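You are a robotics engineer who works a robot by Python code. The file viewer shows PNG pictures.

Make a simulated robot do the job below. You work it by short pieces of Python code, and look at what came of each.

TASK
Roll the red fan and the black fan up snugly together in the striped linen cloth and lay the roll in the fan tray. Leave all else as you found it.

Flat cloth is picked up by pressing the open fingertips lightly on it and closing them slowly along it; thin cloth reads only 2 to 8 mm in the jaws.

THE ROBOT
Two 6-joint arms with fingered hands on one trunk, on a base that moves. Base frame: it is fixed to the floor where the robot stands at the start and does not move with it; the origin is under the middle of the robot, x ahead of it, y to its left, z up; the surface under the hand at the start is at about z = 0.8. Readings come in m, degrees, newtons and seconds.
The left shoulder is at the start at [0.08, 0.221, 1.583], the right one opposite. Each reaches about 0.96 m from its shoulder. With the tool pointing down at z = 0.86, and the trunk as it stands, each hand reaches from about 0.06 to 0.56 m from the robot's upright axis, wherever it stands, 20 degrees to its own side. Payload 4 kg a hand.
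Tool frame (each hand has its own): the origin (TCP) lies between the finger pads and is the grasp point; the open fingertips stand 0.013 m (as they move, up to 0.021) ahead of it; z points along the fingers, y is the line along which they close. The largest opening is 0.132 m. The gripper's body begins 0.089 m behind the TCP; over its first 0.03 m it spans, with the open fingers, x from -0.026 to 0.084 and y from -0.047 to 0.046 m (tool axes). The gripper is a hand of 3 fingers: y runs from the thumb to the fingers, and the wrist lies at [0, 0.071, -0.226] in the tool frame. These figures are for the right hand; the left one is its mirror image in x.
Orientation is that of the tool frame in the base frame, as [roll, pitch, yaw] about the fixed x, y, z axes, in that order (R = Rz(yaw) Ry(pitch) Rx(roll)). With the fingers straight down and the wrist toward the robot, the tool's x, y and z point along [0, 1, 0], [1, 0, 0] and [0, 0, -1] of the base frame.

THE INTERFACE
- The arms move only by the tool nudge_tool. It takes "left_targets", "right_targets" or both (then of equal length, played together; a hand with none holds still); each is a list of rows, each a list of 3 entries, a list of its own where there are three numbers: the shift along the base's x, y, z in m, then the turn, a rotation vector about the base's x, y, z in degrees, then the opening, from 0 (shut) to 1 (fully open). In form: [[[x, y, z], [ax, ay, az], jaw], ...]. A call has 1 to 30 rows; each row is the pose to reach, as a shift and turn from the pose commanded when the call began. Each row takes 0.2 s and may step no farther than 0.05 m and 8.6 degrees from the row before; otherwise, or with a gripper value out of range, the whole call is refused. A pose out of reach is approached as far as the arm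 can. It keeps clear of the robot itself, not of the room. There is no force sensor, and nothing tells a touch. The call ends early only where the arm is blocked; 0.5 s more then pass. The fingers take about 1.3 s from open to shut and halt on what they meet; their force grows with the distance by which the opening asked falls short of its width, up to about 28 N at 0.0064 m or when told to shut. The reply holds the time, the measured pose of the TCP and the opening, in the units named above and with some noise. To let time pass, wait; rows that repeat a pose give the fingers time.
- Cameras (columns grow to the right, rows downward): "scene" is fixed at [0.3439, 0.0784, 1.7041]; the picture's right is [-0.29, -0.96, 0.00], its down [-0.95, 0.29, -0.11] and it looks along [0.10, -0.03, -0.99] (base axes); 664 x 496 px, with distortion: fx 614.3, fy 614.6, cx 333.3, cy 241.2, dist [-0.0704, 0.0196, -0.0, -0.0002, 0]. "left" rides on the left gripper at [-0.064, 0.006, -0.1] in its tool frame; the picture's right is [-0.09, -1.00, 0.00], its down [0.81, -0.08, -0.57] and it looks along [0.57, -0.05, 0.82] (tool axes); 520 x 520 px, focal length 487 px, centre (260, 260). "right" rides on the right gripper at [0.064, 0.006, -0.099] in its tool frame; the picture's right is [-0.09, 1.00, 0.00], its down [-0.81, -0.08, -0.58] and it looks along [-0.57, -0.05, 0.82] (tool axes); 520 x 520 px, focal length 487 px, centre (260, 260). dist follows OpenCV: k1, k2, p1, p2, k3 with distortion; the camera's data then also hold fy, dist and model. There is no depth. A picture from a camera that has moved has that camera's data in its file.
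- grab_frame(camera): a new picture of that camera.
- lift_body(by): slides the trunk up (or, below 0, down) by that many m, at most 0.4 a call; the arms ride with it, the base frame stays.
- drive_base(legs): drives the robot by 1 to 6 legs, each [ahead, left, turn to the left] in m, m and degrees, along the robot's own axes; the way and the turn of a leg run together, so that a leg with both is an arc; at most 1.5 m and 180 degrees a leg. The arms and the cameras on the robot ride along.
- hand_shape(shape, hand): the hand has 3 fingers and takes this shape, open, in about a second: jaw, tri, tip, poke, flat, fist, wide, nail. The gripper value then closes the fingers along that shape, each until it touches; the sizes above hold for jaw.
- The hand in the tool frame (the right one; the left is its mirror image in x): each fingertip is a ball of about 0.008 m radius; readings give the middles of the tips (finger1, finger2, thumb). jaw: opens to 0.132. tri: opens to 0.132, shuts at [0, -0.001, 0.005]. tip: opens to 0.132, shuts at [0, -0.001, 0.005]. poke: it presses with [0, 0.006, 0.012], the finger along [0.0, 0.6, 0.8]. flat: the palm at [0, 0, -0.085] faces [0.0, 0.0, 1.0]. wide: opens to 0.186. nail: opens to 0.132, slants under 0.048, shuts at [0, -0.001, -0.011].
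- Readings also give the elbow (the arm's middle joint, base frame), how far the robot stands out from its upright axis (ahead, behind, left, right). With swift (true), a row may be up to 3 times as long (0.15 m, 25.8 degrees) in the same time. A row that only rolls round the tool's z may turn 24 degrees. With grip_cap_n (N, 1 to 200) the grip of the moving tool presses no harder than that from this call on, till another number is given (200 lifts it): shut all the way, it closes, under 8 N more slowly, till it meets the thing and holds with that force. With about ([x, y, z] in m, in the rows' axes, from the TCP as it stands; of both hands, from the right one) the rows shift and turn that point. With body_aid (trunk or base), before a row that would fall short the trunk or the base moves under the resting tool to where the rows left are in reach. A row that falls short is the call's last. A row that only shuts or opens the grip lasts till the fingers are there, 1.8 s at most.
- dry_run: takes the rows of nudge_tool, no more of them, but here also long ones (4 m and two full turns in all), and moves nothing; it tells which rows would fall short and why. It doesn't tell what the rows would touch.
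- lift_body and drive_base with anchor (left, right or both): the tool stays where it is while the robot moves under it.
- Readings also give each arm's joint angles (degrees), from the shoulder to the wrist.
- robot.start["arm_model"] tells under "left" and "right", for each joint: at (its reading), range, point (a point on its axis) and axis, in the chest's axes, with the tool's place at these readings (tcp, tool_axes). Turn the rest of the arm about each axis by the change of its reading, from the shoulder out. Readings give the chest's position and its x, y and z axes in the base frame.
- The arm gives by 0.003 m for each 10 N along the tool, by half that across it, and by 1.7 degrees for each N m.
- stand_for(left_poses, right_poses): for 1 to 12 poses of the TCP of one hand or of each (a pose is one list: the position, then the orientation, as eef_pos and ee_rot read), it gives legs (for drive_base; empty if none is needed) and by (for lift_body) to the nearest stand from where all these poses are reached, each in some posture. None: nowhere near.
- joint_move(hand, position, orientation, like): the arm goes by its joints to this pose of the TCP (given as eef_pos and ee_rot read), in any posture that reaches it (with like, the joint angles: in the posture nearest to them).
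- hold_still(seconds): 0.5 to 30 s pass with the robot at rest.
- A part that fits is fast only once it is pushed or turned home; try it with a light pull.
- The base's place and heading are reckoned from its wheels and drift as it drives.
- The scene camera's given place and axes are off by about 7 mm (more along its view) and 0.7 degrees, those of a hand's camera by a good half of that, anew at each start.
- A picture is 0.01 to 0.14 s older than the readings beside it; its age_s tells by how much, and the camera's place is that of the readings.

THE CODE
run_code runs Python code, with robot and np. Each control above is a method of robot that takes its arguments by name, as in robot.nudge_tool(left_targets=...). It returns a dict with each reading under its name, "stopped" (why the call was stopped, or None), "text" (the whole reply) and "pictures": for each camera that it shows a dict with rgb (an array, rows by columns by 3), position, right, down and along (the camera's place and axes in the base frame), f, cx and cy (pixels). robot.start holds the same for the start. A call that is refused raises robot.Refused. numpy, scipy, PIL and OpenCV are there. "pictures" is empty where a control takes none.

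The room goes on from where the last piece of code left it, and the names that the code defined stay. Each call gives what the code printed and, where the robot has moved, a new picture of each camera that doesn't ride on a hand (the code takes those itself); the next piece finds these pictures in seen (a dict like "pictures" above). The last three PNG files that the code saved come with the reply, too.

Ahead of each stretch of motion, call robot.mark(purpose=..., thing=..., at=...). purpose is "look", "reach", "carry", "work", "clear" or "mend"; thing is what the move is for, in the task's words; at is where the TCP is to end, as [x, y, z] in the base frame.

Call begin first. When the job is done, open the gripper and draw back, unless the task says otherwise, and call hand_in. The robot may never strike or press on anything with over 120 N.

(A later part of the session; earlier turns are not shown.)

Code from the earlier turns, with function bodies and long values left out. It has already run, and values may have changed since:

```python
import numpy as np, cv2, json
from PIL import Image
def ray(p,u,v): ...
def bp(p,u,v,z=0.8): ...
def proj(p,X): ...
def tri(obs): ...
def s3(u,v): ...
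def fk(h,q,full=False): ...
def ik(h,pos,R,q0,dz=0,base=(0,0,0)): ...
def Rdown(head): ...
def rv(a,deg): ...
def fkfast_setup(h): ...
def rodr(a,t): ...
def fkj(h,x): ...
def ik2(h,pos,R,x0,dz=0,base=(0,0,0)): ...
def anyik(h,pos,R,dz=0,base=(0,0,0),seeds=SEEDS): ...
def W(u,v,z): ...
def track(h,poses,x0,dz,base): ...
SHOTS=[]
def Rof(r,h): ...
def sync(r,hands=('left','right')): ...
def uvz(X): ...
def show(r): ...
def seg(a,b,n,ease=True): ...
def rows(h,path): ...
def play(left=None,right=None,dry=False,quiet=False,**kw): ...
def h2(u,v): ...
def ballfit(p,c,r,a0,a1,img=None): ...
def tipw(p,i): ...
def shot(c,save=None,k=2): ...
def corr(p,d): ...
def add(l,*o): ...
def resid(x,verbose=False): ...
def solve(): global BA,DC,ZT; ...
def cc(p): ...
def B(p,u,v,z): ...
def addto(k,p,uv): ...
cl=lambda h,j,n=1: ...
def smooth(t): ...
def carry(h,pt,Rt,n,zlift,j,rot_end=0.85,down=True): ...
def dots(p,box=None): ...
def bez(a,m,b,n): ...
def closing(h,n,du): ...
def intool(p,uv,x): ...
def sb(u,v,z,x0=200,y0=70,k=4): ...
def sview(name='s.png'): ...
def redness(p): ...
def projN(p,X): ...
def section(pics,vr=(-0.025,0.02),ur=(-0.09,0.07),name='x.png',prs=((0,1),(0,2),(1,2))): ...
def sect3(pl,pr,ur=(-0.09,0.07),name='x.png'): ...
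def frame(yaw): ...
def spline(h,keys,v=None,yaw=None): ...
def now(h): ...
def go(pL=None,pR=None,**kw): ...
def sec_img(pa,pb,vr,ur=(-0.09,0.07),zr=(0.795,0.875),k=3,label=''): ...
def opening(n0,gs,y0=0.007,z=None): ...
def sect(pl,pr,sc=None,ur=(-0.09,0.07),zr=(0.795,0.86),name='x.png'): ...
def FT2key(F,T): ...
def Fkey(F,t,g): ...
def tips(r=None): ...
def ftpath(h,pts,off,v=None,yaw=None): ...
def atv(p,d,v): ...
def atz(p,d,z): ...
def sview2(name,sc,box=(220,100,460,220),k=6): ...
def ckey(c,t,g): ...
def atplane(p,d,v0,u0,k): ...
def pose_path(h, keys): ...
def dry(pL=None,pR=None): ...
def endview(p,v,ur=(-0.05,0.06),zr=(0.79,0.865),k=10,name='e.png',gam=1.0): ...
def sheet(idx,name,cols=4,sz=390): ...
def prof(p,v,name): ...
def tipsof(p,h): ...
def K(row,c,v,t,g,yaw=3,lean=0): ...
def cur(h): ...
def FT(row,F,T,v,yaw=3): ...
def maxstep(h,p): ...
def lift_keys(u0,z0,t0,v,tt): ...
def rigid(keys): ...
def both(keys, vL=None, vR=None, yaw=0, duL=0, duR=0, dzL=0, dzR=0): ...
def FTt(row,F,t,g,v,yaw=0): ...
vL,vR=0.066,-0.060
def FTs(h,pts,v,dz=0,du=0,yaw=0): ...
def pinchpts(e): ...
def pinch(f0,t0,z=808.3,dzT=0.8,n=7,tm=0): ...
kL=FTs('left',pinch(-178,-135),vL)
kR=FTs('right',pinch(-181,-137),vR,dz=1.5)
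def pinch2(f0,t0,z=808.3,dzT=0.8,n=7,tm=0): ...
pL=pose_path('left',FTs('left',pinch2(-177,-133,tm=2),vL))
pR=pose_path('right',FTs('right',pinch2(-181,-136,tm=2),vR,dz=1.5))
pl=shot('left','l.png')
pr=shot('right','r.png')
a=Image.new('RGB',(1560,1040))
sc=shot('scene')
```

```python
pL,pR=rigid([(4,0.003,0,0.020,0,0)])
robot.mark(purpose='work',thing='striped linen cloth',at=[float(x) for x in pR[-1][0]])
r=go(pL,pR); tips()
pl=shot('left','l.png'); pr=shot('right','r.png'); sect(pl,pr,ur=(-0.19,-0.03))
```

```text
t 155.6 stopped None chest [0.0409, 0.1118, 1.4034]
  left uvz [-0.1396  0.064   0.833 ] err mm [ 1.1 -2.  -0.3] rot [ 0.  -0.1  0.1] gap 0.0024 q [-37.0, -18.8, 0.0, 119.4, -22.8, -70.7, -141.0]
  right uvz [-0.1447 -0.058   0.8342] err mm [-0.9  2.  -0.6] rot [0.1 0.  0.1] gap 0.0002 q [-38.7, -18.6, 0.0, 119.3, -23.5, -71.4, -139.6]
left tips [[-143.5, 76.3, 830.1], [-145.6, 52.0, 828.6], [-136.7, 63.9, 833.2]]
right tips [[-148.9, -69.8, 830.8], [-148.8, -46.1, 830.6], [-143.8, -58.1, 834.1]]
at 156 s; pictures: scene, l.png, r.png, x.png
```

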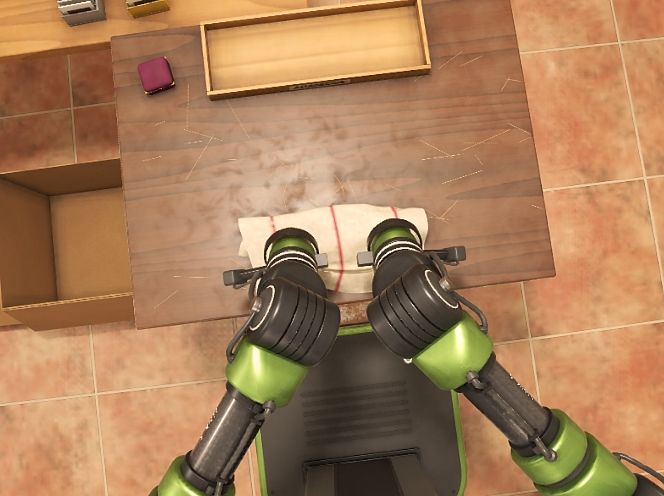

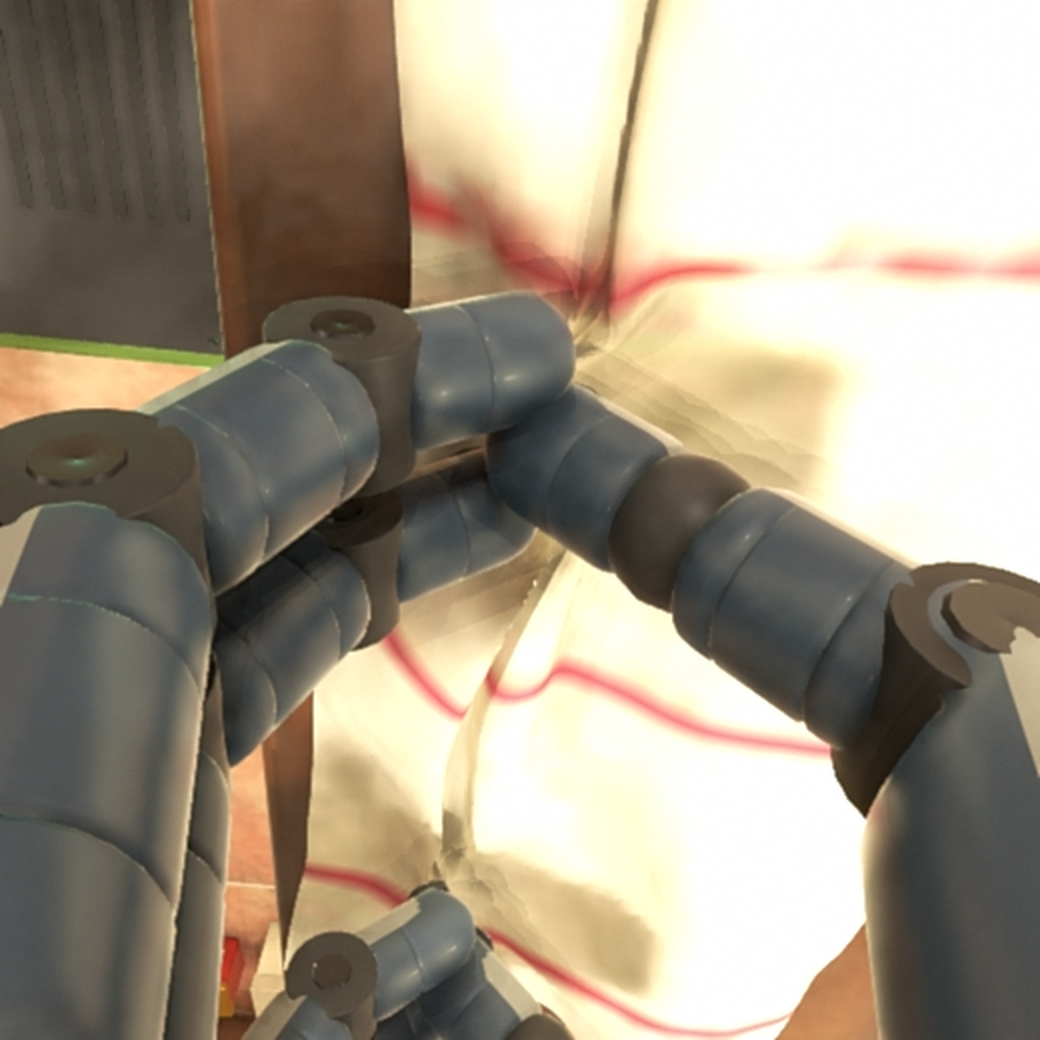

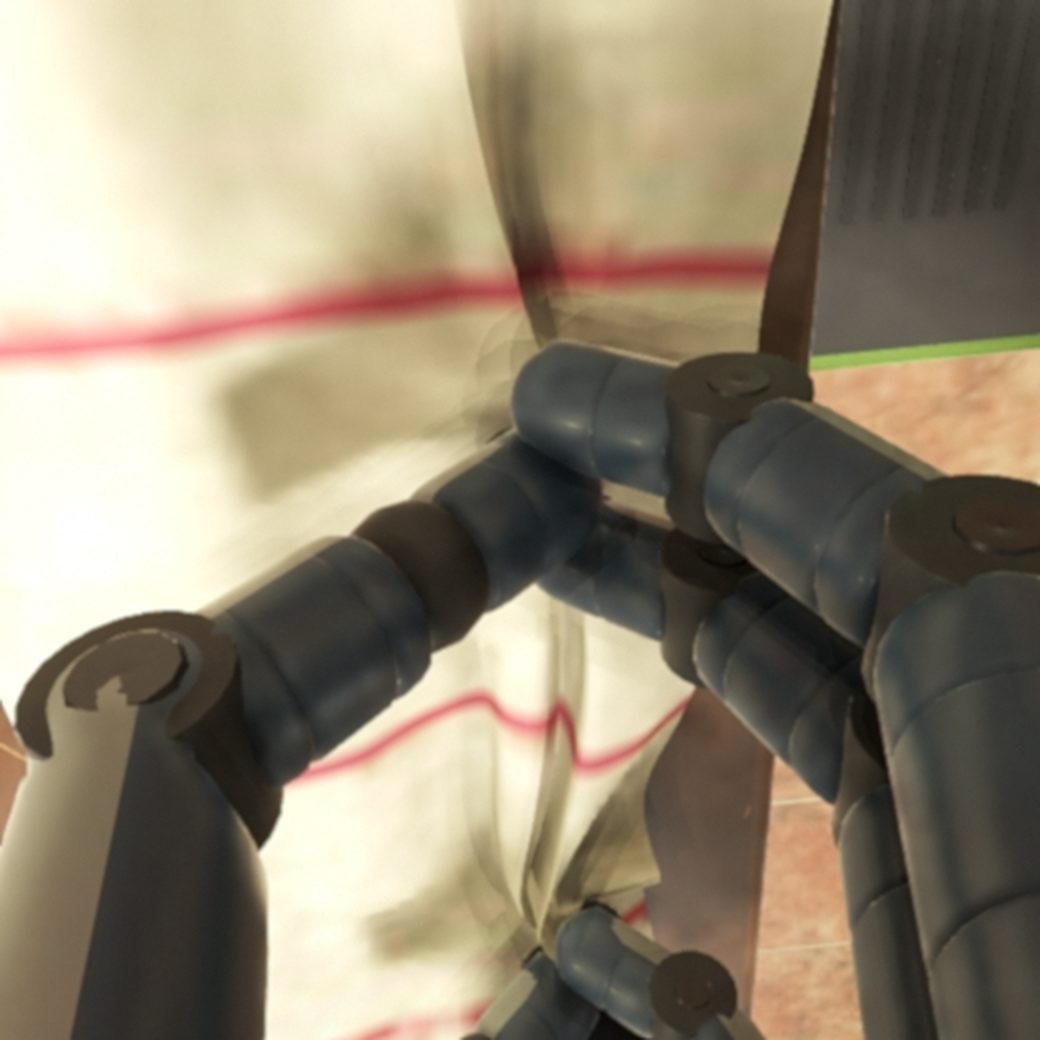

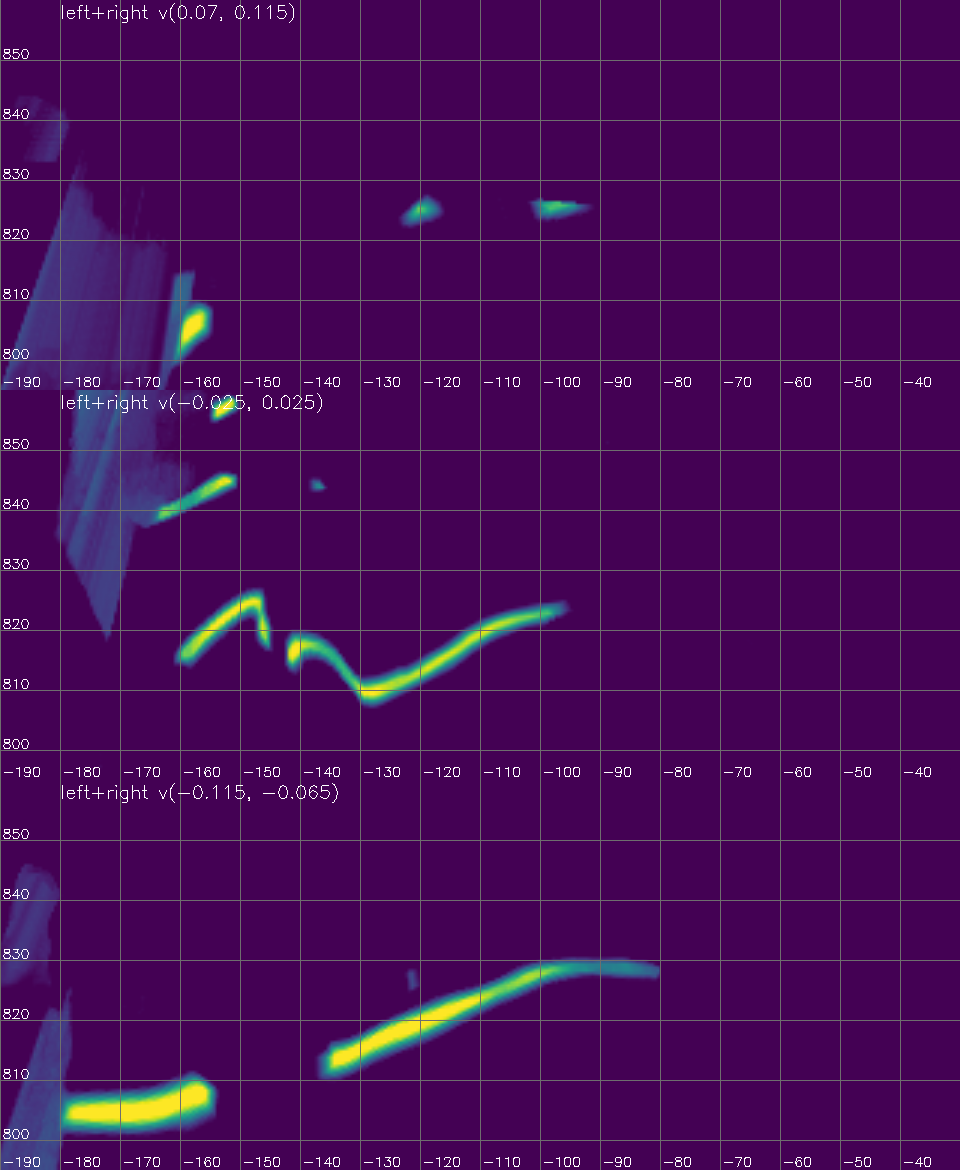

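```python
print([atz(pr,d,0.804).tolist() for d in [(790,160),(770,270),(762,340)]])
pts=[(3,(-173,826),(-120,832)),(6,(-173,808.3),(-119,811)),(10,(-158,808.2),(-123,810)),(14,(-145,808.4),(-128,809.2))]
pR=pose_path('right',FTs('right',pts,vR,dz=1.2)); pR[-1][2]=0; pR.append(list(pR[-1]))
d=dry(None,pR); print(d,maxstep('right',pR))
robot.mark(purpose='mend',thing='striped linen cloth',at=[float(x) for x in pR[-1][0]])
r=go(None,pR,grip_cap_n=25); tips()
pl=shot('left','l.png'); pr=shot('right','r.png')
```

```text
[[-183.4, -87.6, 804.0], [-181.7, -72.1, 804.0], [-181.1, -61.0, 804.0]]
every row is in reach (np.float64(4.053623052128768), np.float64(0.009224181197124521))
t 159.8 stopped None chest [0.0407, 0.1119, 1.4034]
  left uvz [-0.1397  0.064   0.833 ] err mm [ 1.  -2.  -0.3] rot [ 0.  -0.1  0.1] gap 0.0024 q [-37.0, -18.8, 0.0, 119.4, -22.8, -70.7, -141.0]
  right uvz [-0.1365 -0.0593  0.8143] err mm [ 0.4  0.7 -0.3] rot [-0.1 -0.1  0.2] gap 0.0029 q [-38.5, -18.4, 0.0, 115.6, -25.1, -67.1, -137.8]
left tips [[-143.6, 76.3, 830.1], [-145.7, 52.0, 828.6], [-136.8, 63.9, 833.2]]
right tips [[-139.3, -71.2, 812.1], [-138.9, -47.5, 812.4], [-135.1, -60.0, 815.2]]
at 160 s; pictures: scene, l.png, r.png
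```

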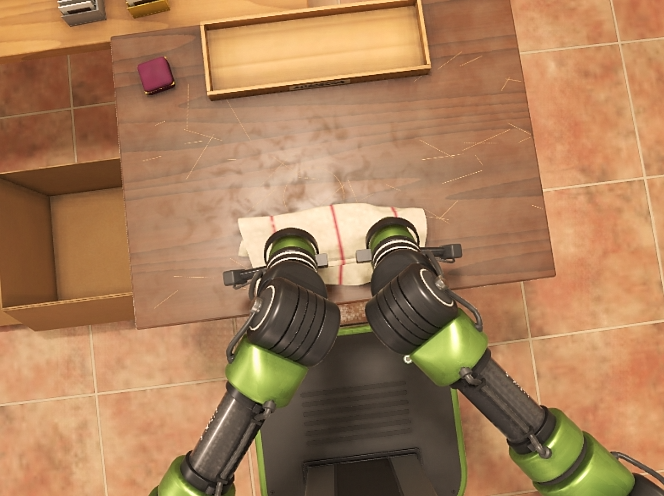

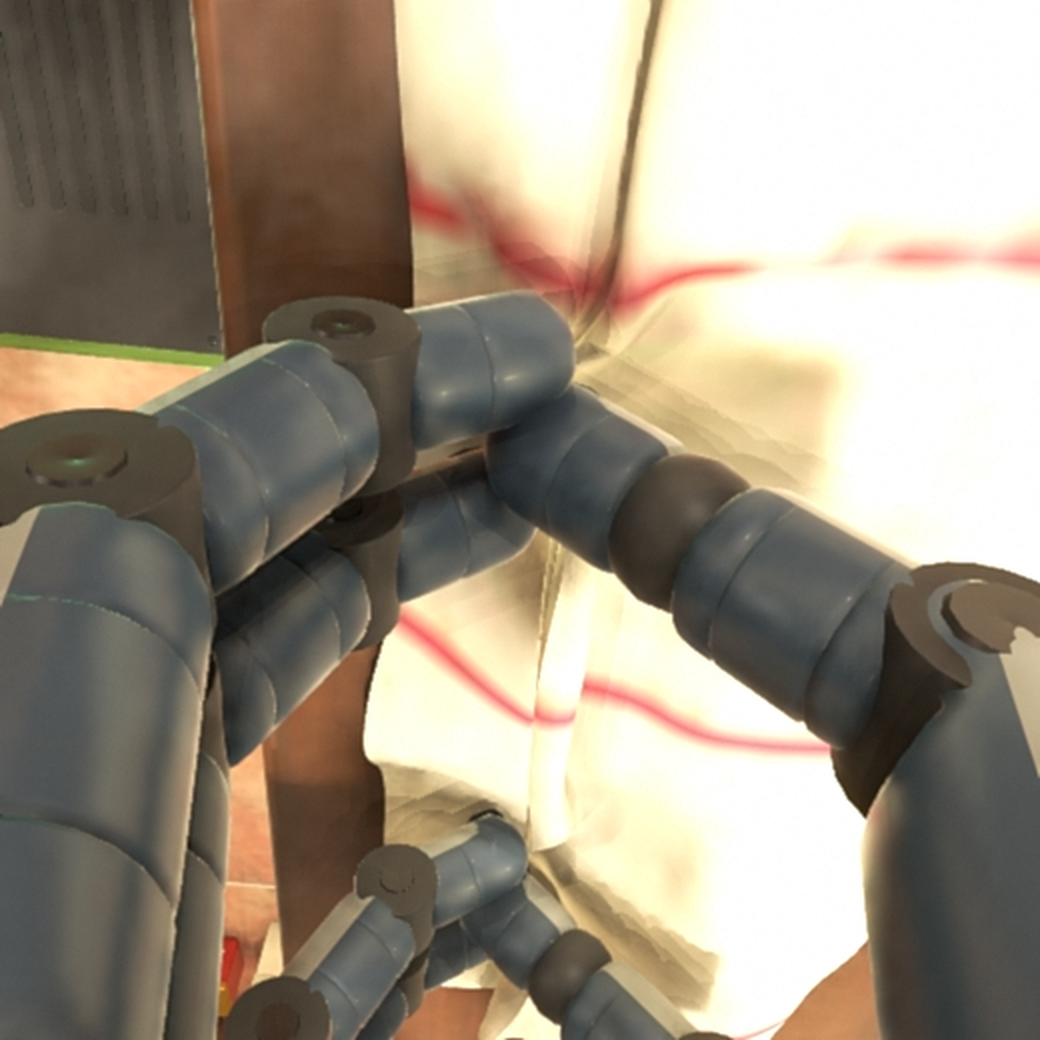

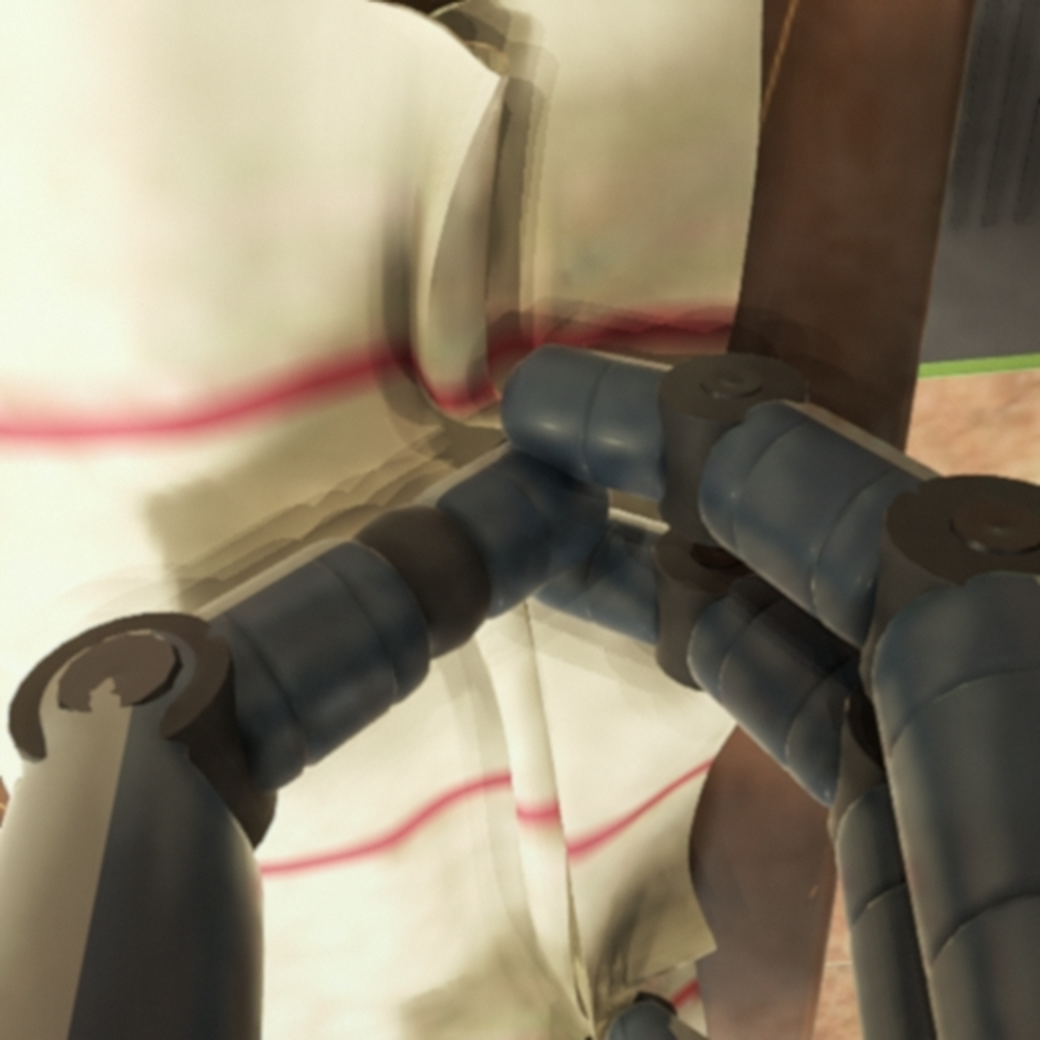

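```python
cL,cR=cur('left'),cur('right')
pL=pose_path('left',[cL,(3,-0.137,0.066,0.845,2,0,0,0),(7,-0.128,0.066,0.872,2,0,0,0)])
pR=pose_path('right',[cR,(3,-0.136,-0.060,0.835,2,0,0,0),(7,-0.130,-0.060,0.868,2,0,0,0)])
robot.mark(purpose='work',thing='striped linen cloth',at=[float(x) for x in pL[-1][0]])
r=go(pL,pR); tips()
pl=shot('left','l.png'); pr=shot('right','r.png'); sect(pl,pr,ur=(-0.19,-0.03),zr=(0.795,0.875))
```

```text
t 161.9 stopped None chest [0.0411, 0.1118, 1.4034]
  left uvz [-0.1287  0.0663  0.8741] err mm [-0.7  0.3  2.1] rot [-0.2  0.3  0.2] gap 0.0024 q [-35.2, -16.7, 0.0, 124.4, -21.4, -76.2, -145.3]
  right uvz [-0.1274 -0.0578  0.8665] err mm [ 2.6  2.2 -1.5] rot [ 0.1 -0.3 -0. ] gap 0.0001 q [-37.2, -16.4, 0.0, 123.0, -22.8, -75.5, -143.1]
left tips [[-132.5, 78.5, 871.1], [-134.6, 54.2, 869.7], [-125.8, 66.2, 874.3]]
right tips [[-129.1, -69.8, 862.0], [-128.6, -45.2, 863.4], [-126.2, -57.8, 865.5]]
at 163 s; pictures: scene, l.png, r.png, x.png
```

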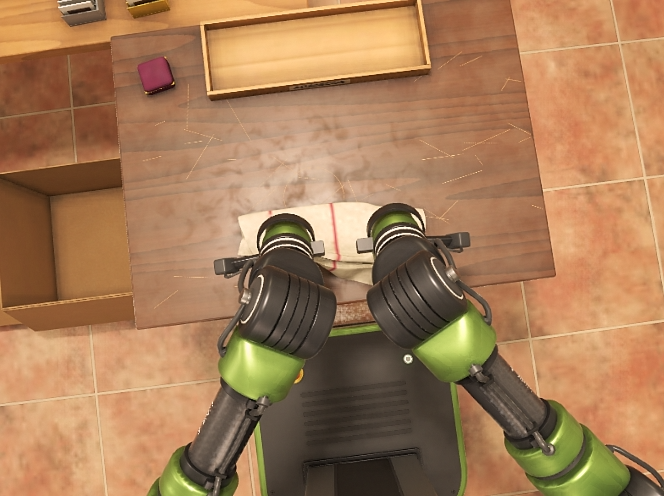

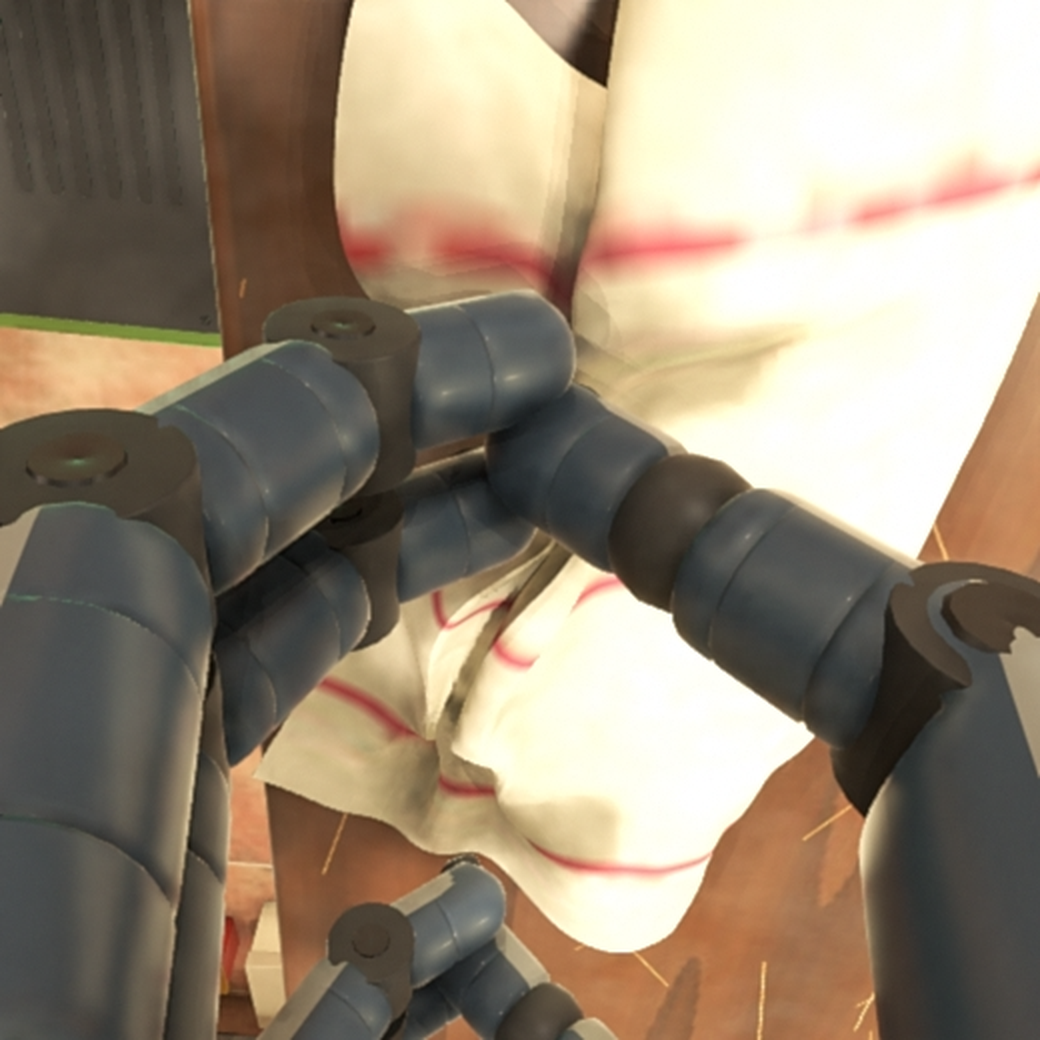

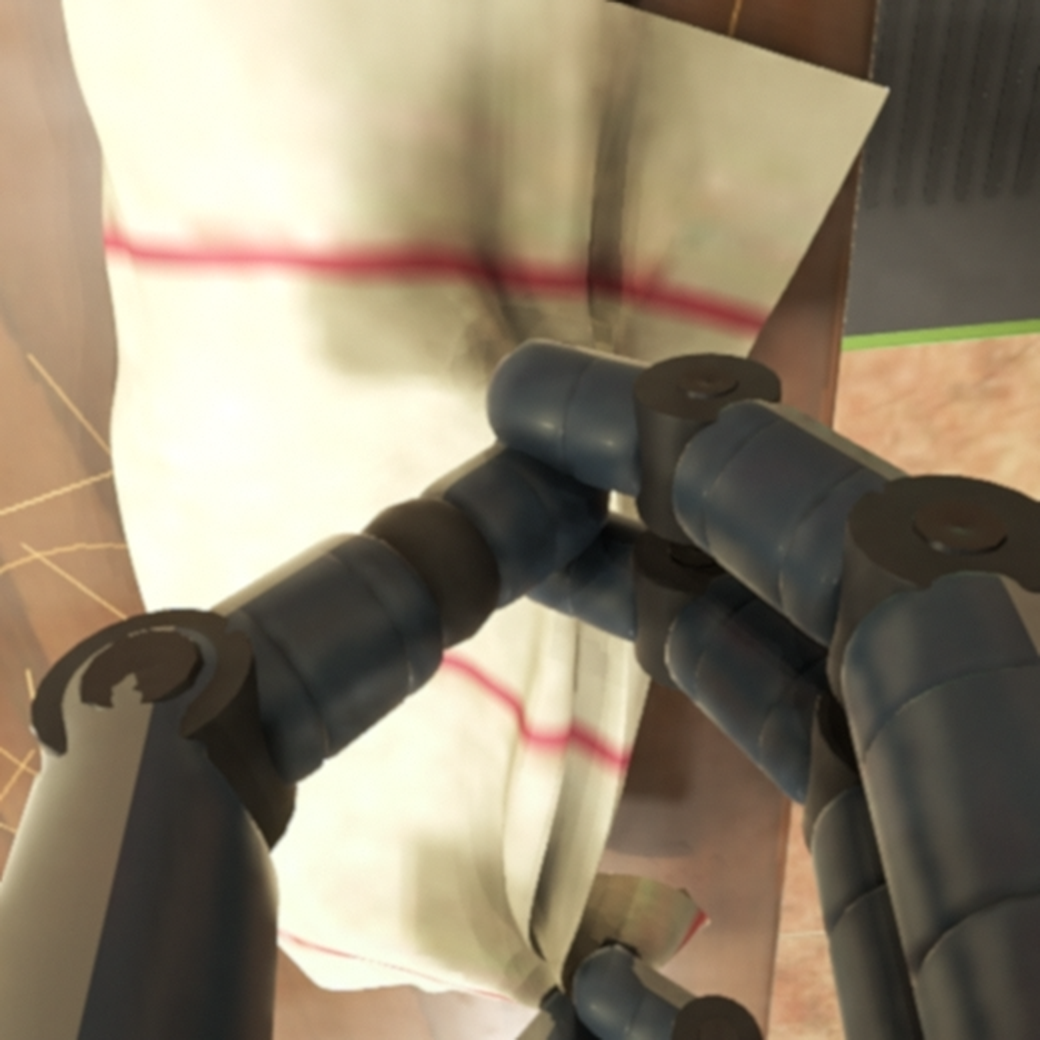

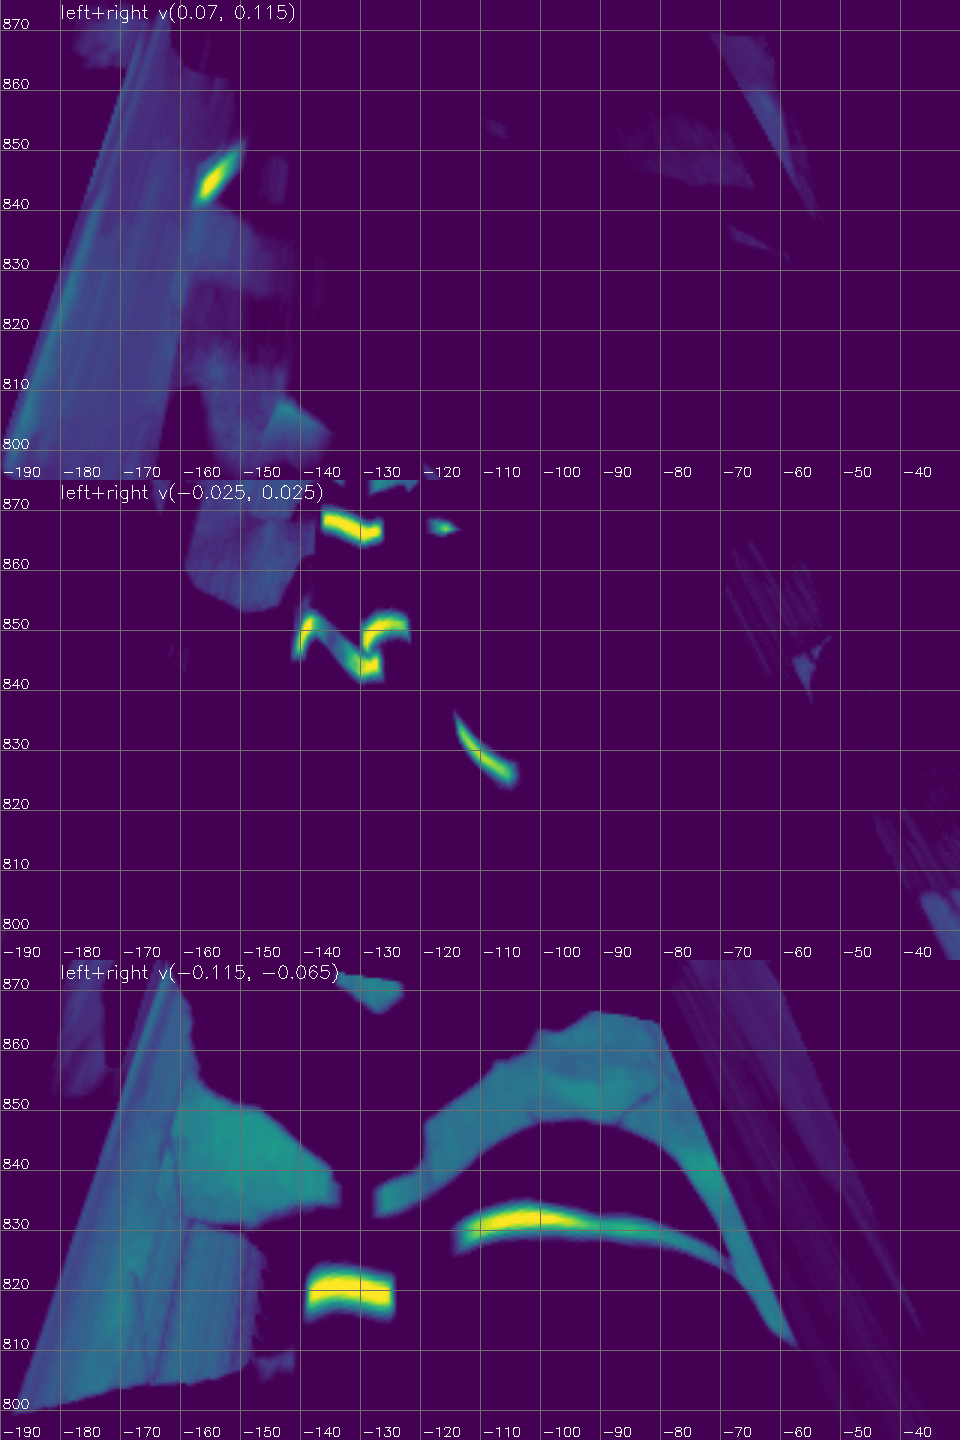

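```python
cL,cR=cur('left'),cur('right')
pL=pose_path('left',[cL,(5,-0.100,0.066,0.899,2,0,0,0)])
pR=pose_path('right',[cR,(5,-0.120,-0.060,0.885,2,0,0,50)])
robot.mark(purpose='work',thing='striped linen cloth',at=[float(x) for x in pL[-1][0]])
r=go(pL,pR,grip_cap_n=25); tips()
pl=shot('left','l.png'); pr=shot('right','r.png'); sect(pl,pr,ur=(-0.19,-0.03),zr=(0.80,0.89))
```

```text
t 164.3 stopped None chest [0.0412, 0.1117, 1.4034]
  left uvz [-0.1001  0.0641  0.8992] err mm [-0.1 -1.9  0.2] rot [-0.2  0.3  0.2] gap 0.0008 q [-32.4, -11.8, 0.0, 125.0, -19.4, -80.4, -149.9]
  right uvz [-0.1194 -0.0592  0.8841] err mm [ 0.6  0.8 -0.9] rot [-0.  -0.3 -0.1] gap 0.0496 q [-36.0, -14.6, 0.0, 124.5, -21.9, -78.2, -145.5]
left tips [[-103.8, 76.3, 897.4], [-102.0, 52.0, 895.5], [-100.1, 63.7, 900.1]]
right tips [[-152.2, -71.6, 880.3], [-152.6, -47.2, 879.2], [-86.2, -59.1, 878.6]]
at 165 s; pictures: scene, l.png, r.png, x.png
```

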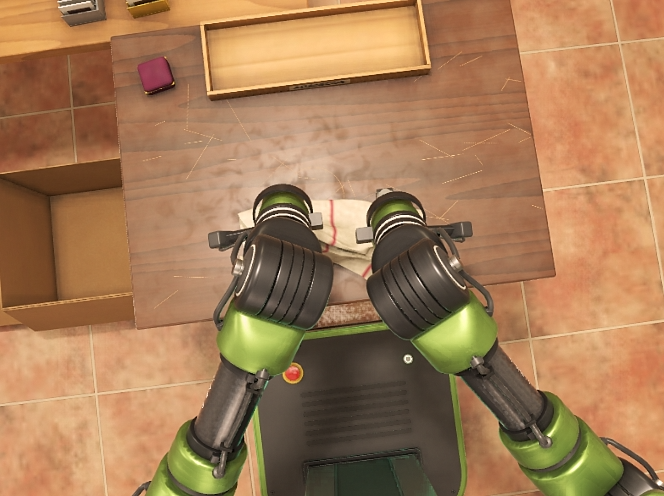

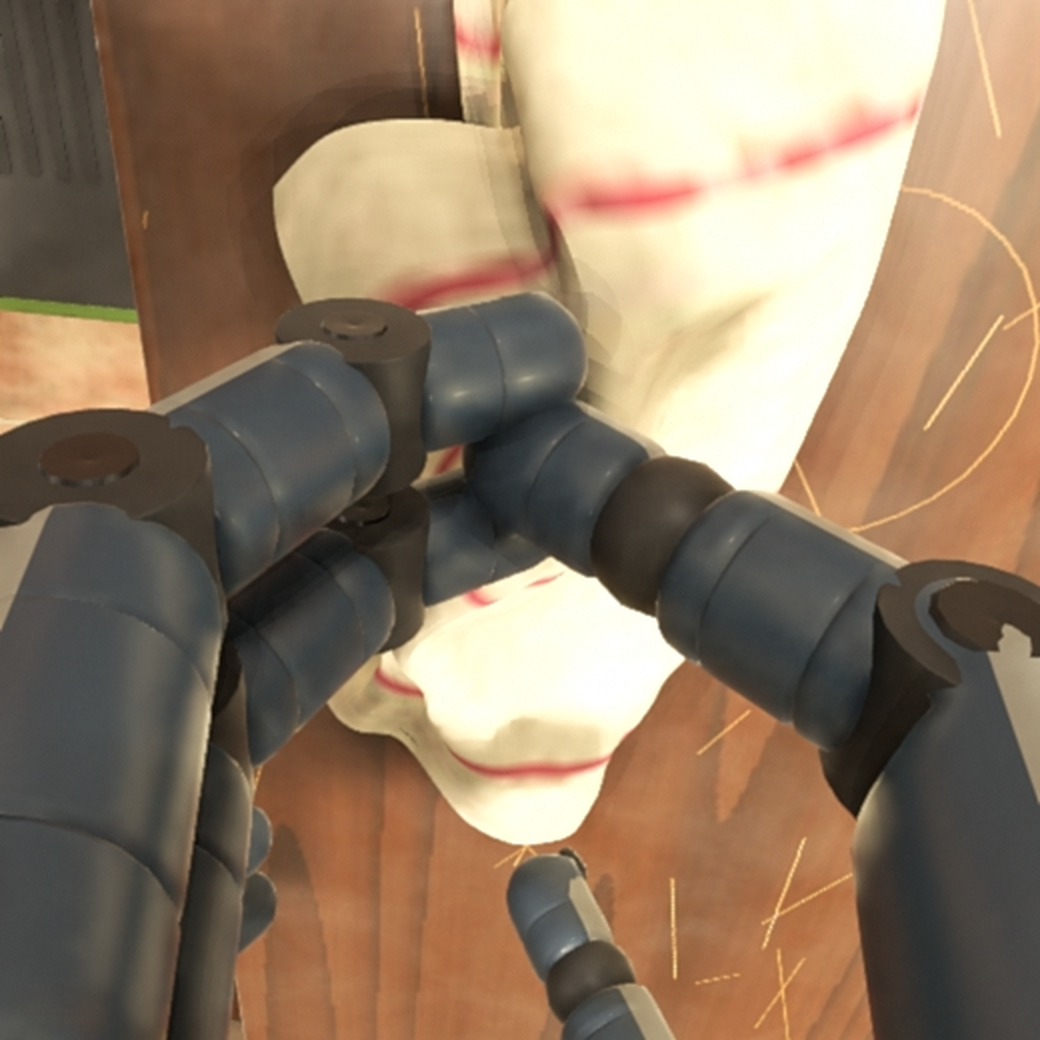

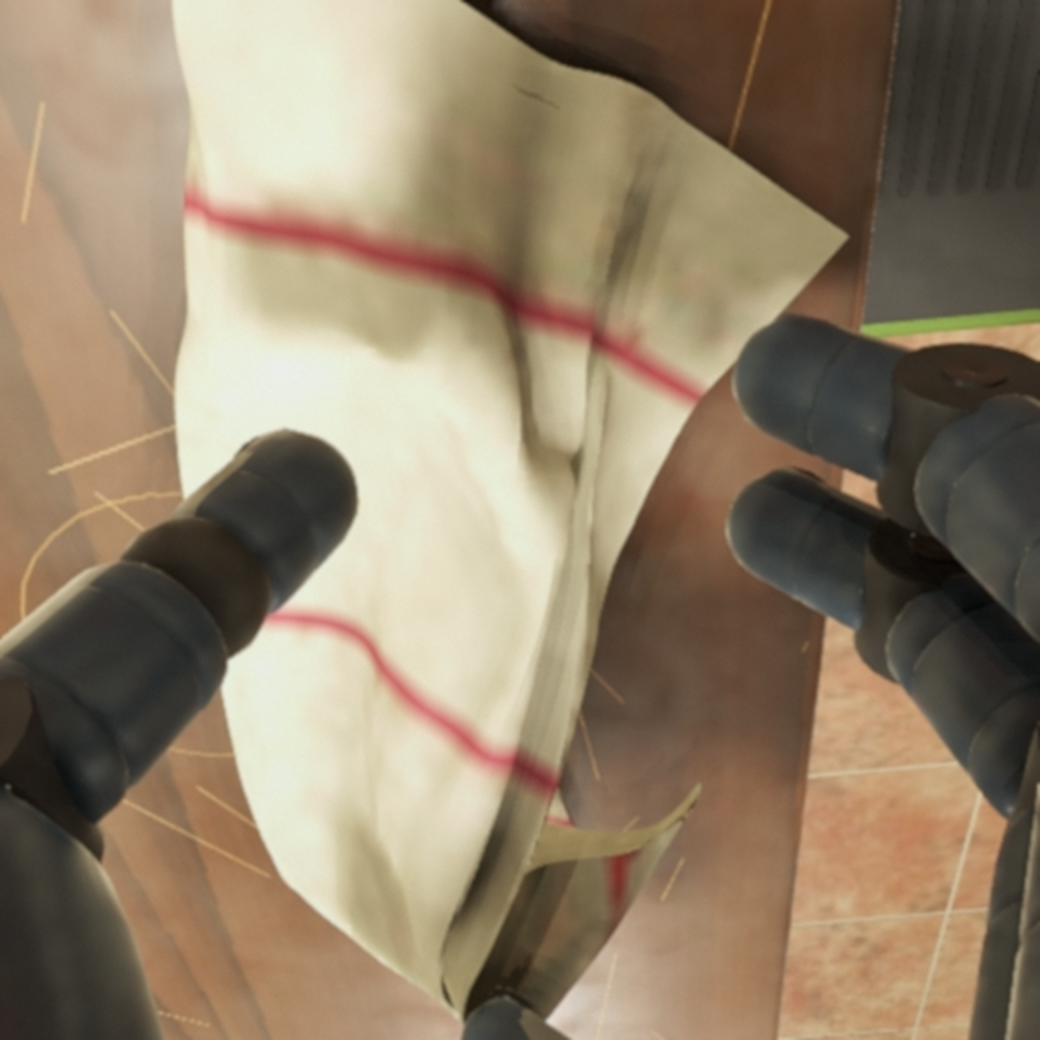

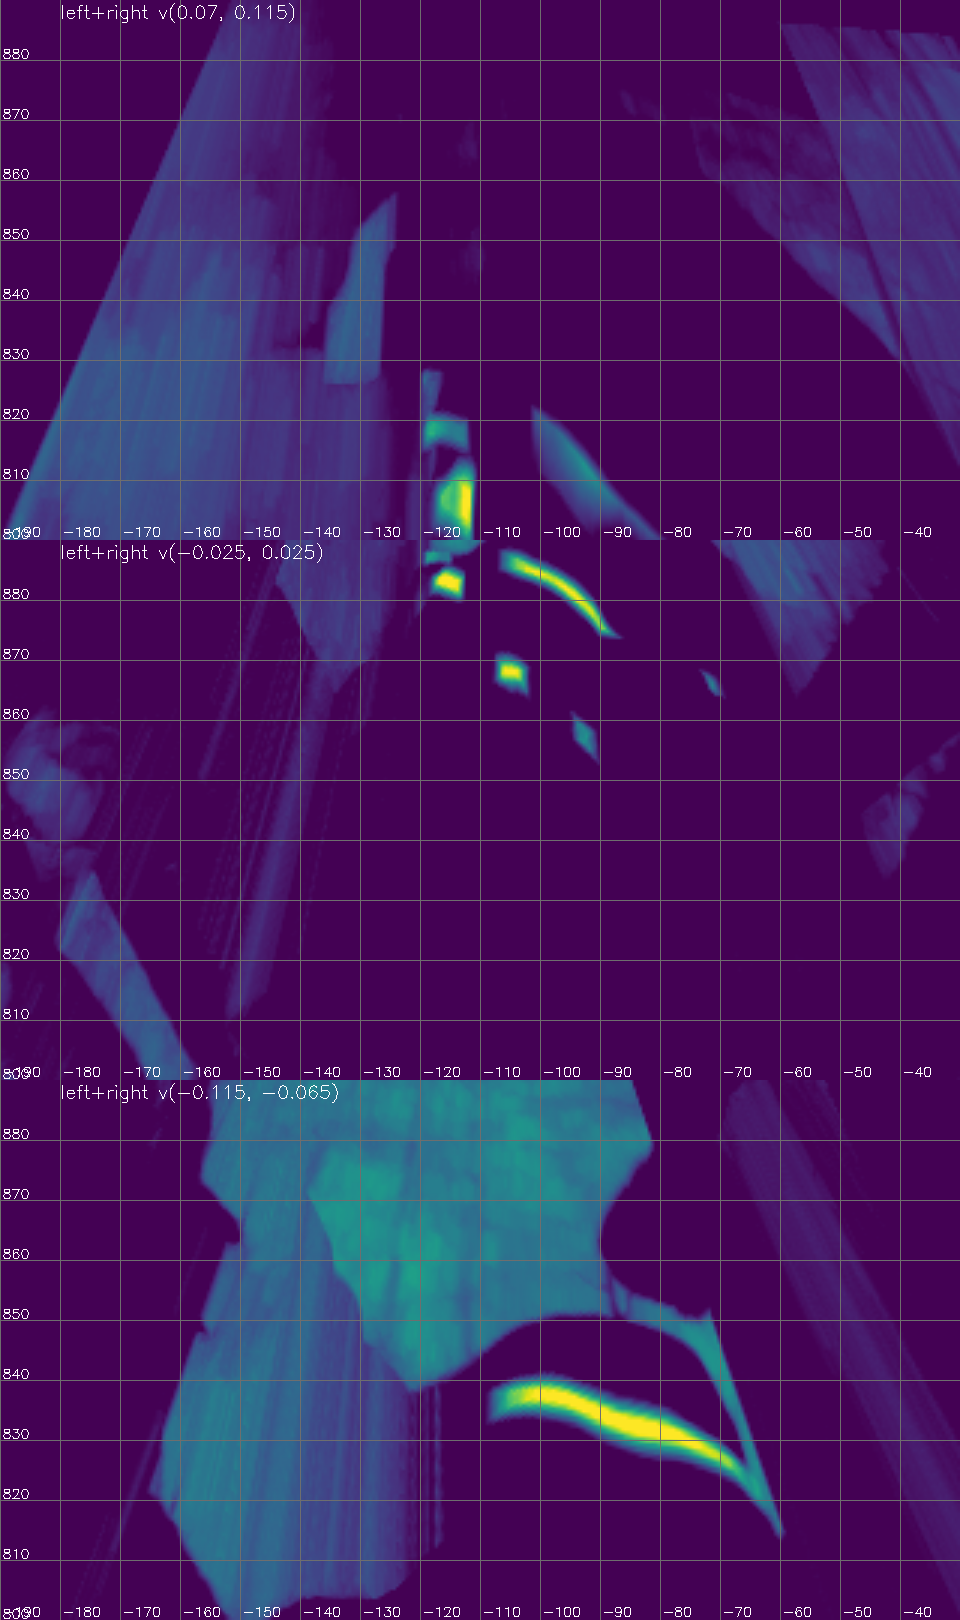

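```python
def tri2(pa,da,pb,db):
    o1,d1=ray(cc(pa),*h2(*da)); o2,d2=ray(cc(pb),*h2(*db)); A=np.stack([d1,-d2],1); t=np.linalg.lstsq(A,o2-o1,rcond=None)[0]
    X1,X2=o1+d1*t[0],o2+d2*t[1]; return np.round(1000*uvz((X1+X2)/2),1).tolist(), round(1000*np.linalg.norm(X1-X2),1)
print('R stripe valley',tri2(pl,(378,675),pr,(595,335)))
print('R stripe ridge',tri2(pl,(420,693),pr,(545,315)))
print('R stripe top',tri2(pl,(500,770),pr,(440,268)))
print('mid ridge',tri2(pl,(480,600),pr,(490,757)))
for d in [(702,398),(660,470),(612,570),(590,680),(555,788),(575,480),(550,600)]:
    print(d,[atz(pr,d,z).tolist() for z in (0.81,0.825,0.84,0.855)])
```

```text
R stripe valley ([-130.1, -52.8, 827.5], np.float64(2.2))
R stripe ridge ([-120.2, -57.6, 827.6], np.float64(4.4))
R stripe top ([-100.7, -71.5, 837.8], np.float64(10.5))
mid ridge ([-104.9, 10.8, 867.9], np.float64(0.8))
(702, 398) [[-154.2, -28.3, 810.0], [-151.3, -36.5, 825.0], [-148.4, -44.7, 840.0], [-145.4, -52.9, 855.0]]
(660, 470) [[-145.3, -11.4, 810.0], [-143.2, -21.0, 825.0], [-141.0, -30.6, 840.0], [-138.8, -40.2, 855.0]]
(612, 570) [[-133.9, 15.2, 810.0], [-132.7, 3.4, 825.0], [-131.5, -8.4, 840.0], [-130.2, -20.3, 855.0]]
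(590, 680) [[-127.2, 50.2, 810.0], [-126.5, 35.5, 825.0], [-125.8, 20.8, 840.0], [-125.2, 6.0, 855.0]]
(555, 788) [[-115.5, 90.7, 810.0], [-115.8, 72.6, 825.0], [-116.1, 54.5, 840.0], [-116.4, 36.4, 855.0]]
(575, 480) [[-126.6, -10.8, 810.0], [-126.0, -20.4, 825.0], [-125.4, -30.1, 840.0], [-124.7, -39.8, 855.0]]
(550, 600) [[-118.8, 22.7, 810.0], [-118.8, 10.2, 825.0], [-118.8, -2.2, 840.0], [-118.9, -14.6, 855.0]]
at 165 s; pictures: none, as the robot has not moved
```

```python
pts=[(3,(-178,850),(-100,868)),(6,(-186,813),(-110,851)),(9,(-162,813),(-111,847)),(12,(-143,822),(-117,839)),(14,(-137,827),(-122.3,835.6))]
pR=pose_path('right',FTs('right',pts,-0.056,dz=1.0)); pR[-1][2]=0; pR.append(list(pR[-1]))
d=dry(None,pR); print(d,maxstep('right',pR))
if d.startswith('every') and maxstep('right',pR)[0]<8.6:
    robot.mark(purpose='reach',thing='striped linen cloth',at=[float(x) for x in pR[-1][0]])
    r=go(None,pR,grip_cap_n=14); tips()
    pl=shot('left','l.png'); pr=shot('right','r.png')
```

```text
every row is in reach (np.float64(4.913683285031421), np.float64(0.011797970982379362))
t 168.2 stopped None chest [0.0409, 0.1115, 1.4034]
  left uvz [-0.099   0.063   0.9005] err mm [ 1.  -3.   1.5] rot [-0.1  0.3  0.2] gap 0.0008 q [-32.4, -11.8, 0.0, 125.0, -19.4, -80.4, -149.9]
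  right uvz [-0.1318 -0.0555  0.8349] err mm [ 0.4  0.5 -1.3] rot [ 0.1 -0.2  0.1] gap 0.0 q [-56.2, -27.7, 0.0, 116.0, -63.1, -58.4, -103.2]
left tips [[-102.7, 75.1, 898.7], [-100.9, 50.8, 896.8], [-99.0, 62.6, 901.4]]
right tips [[-136.5, -67.8, 827.5], [-134.5, -43.4, 827.2], [-123.0, -55.7, 834.9]]
at 168 s; pictures: scene, l.png, r.png
```

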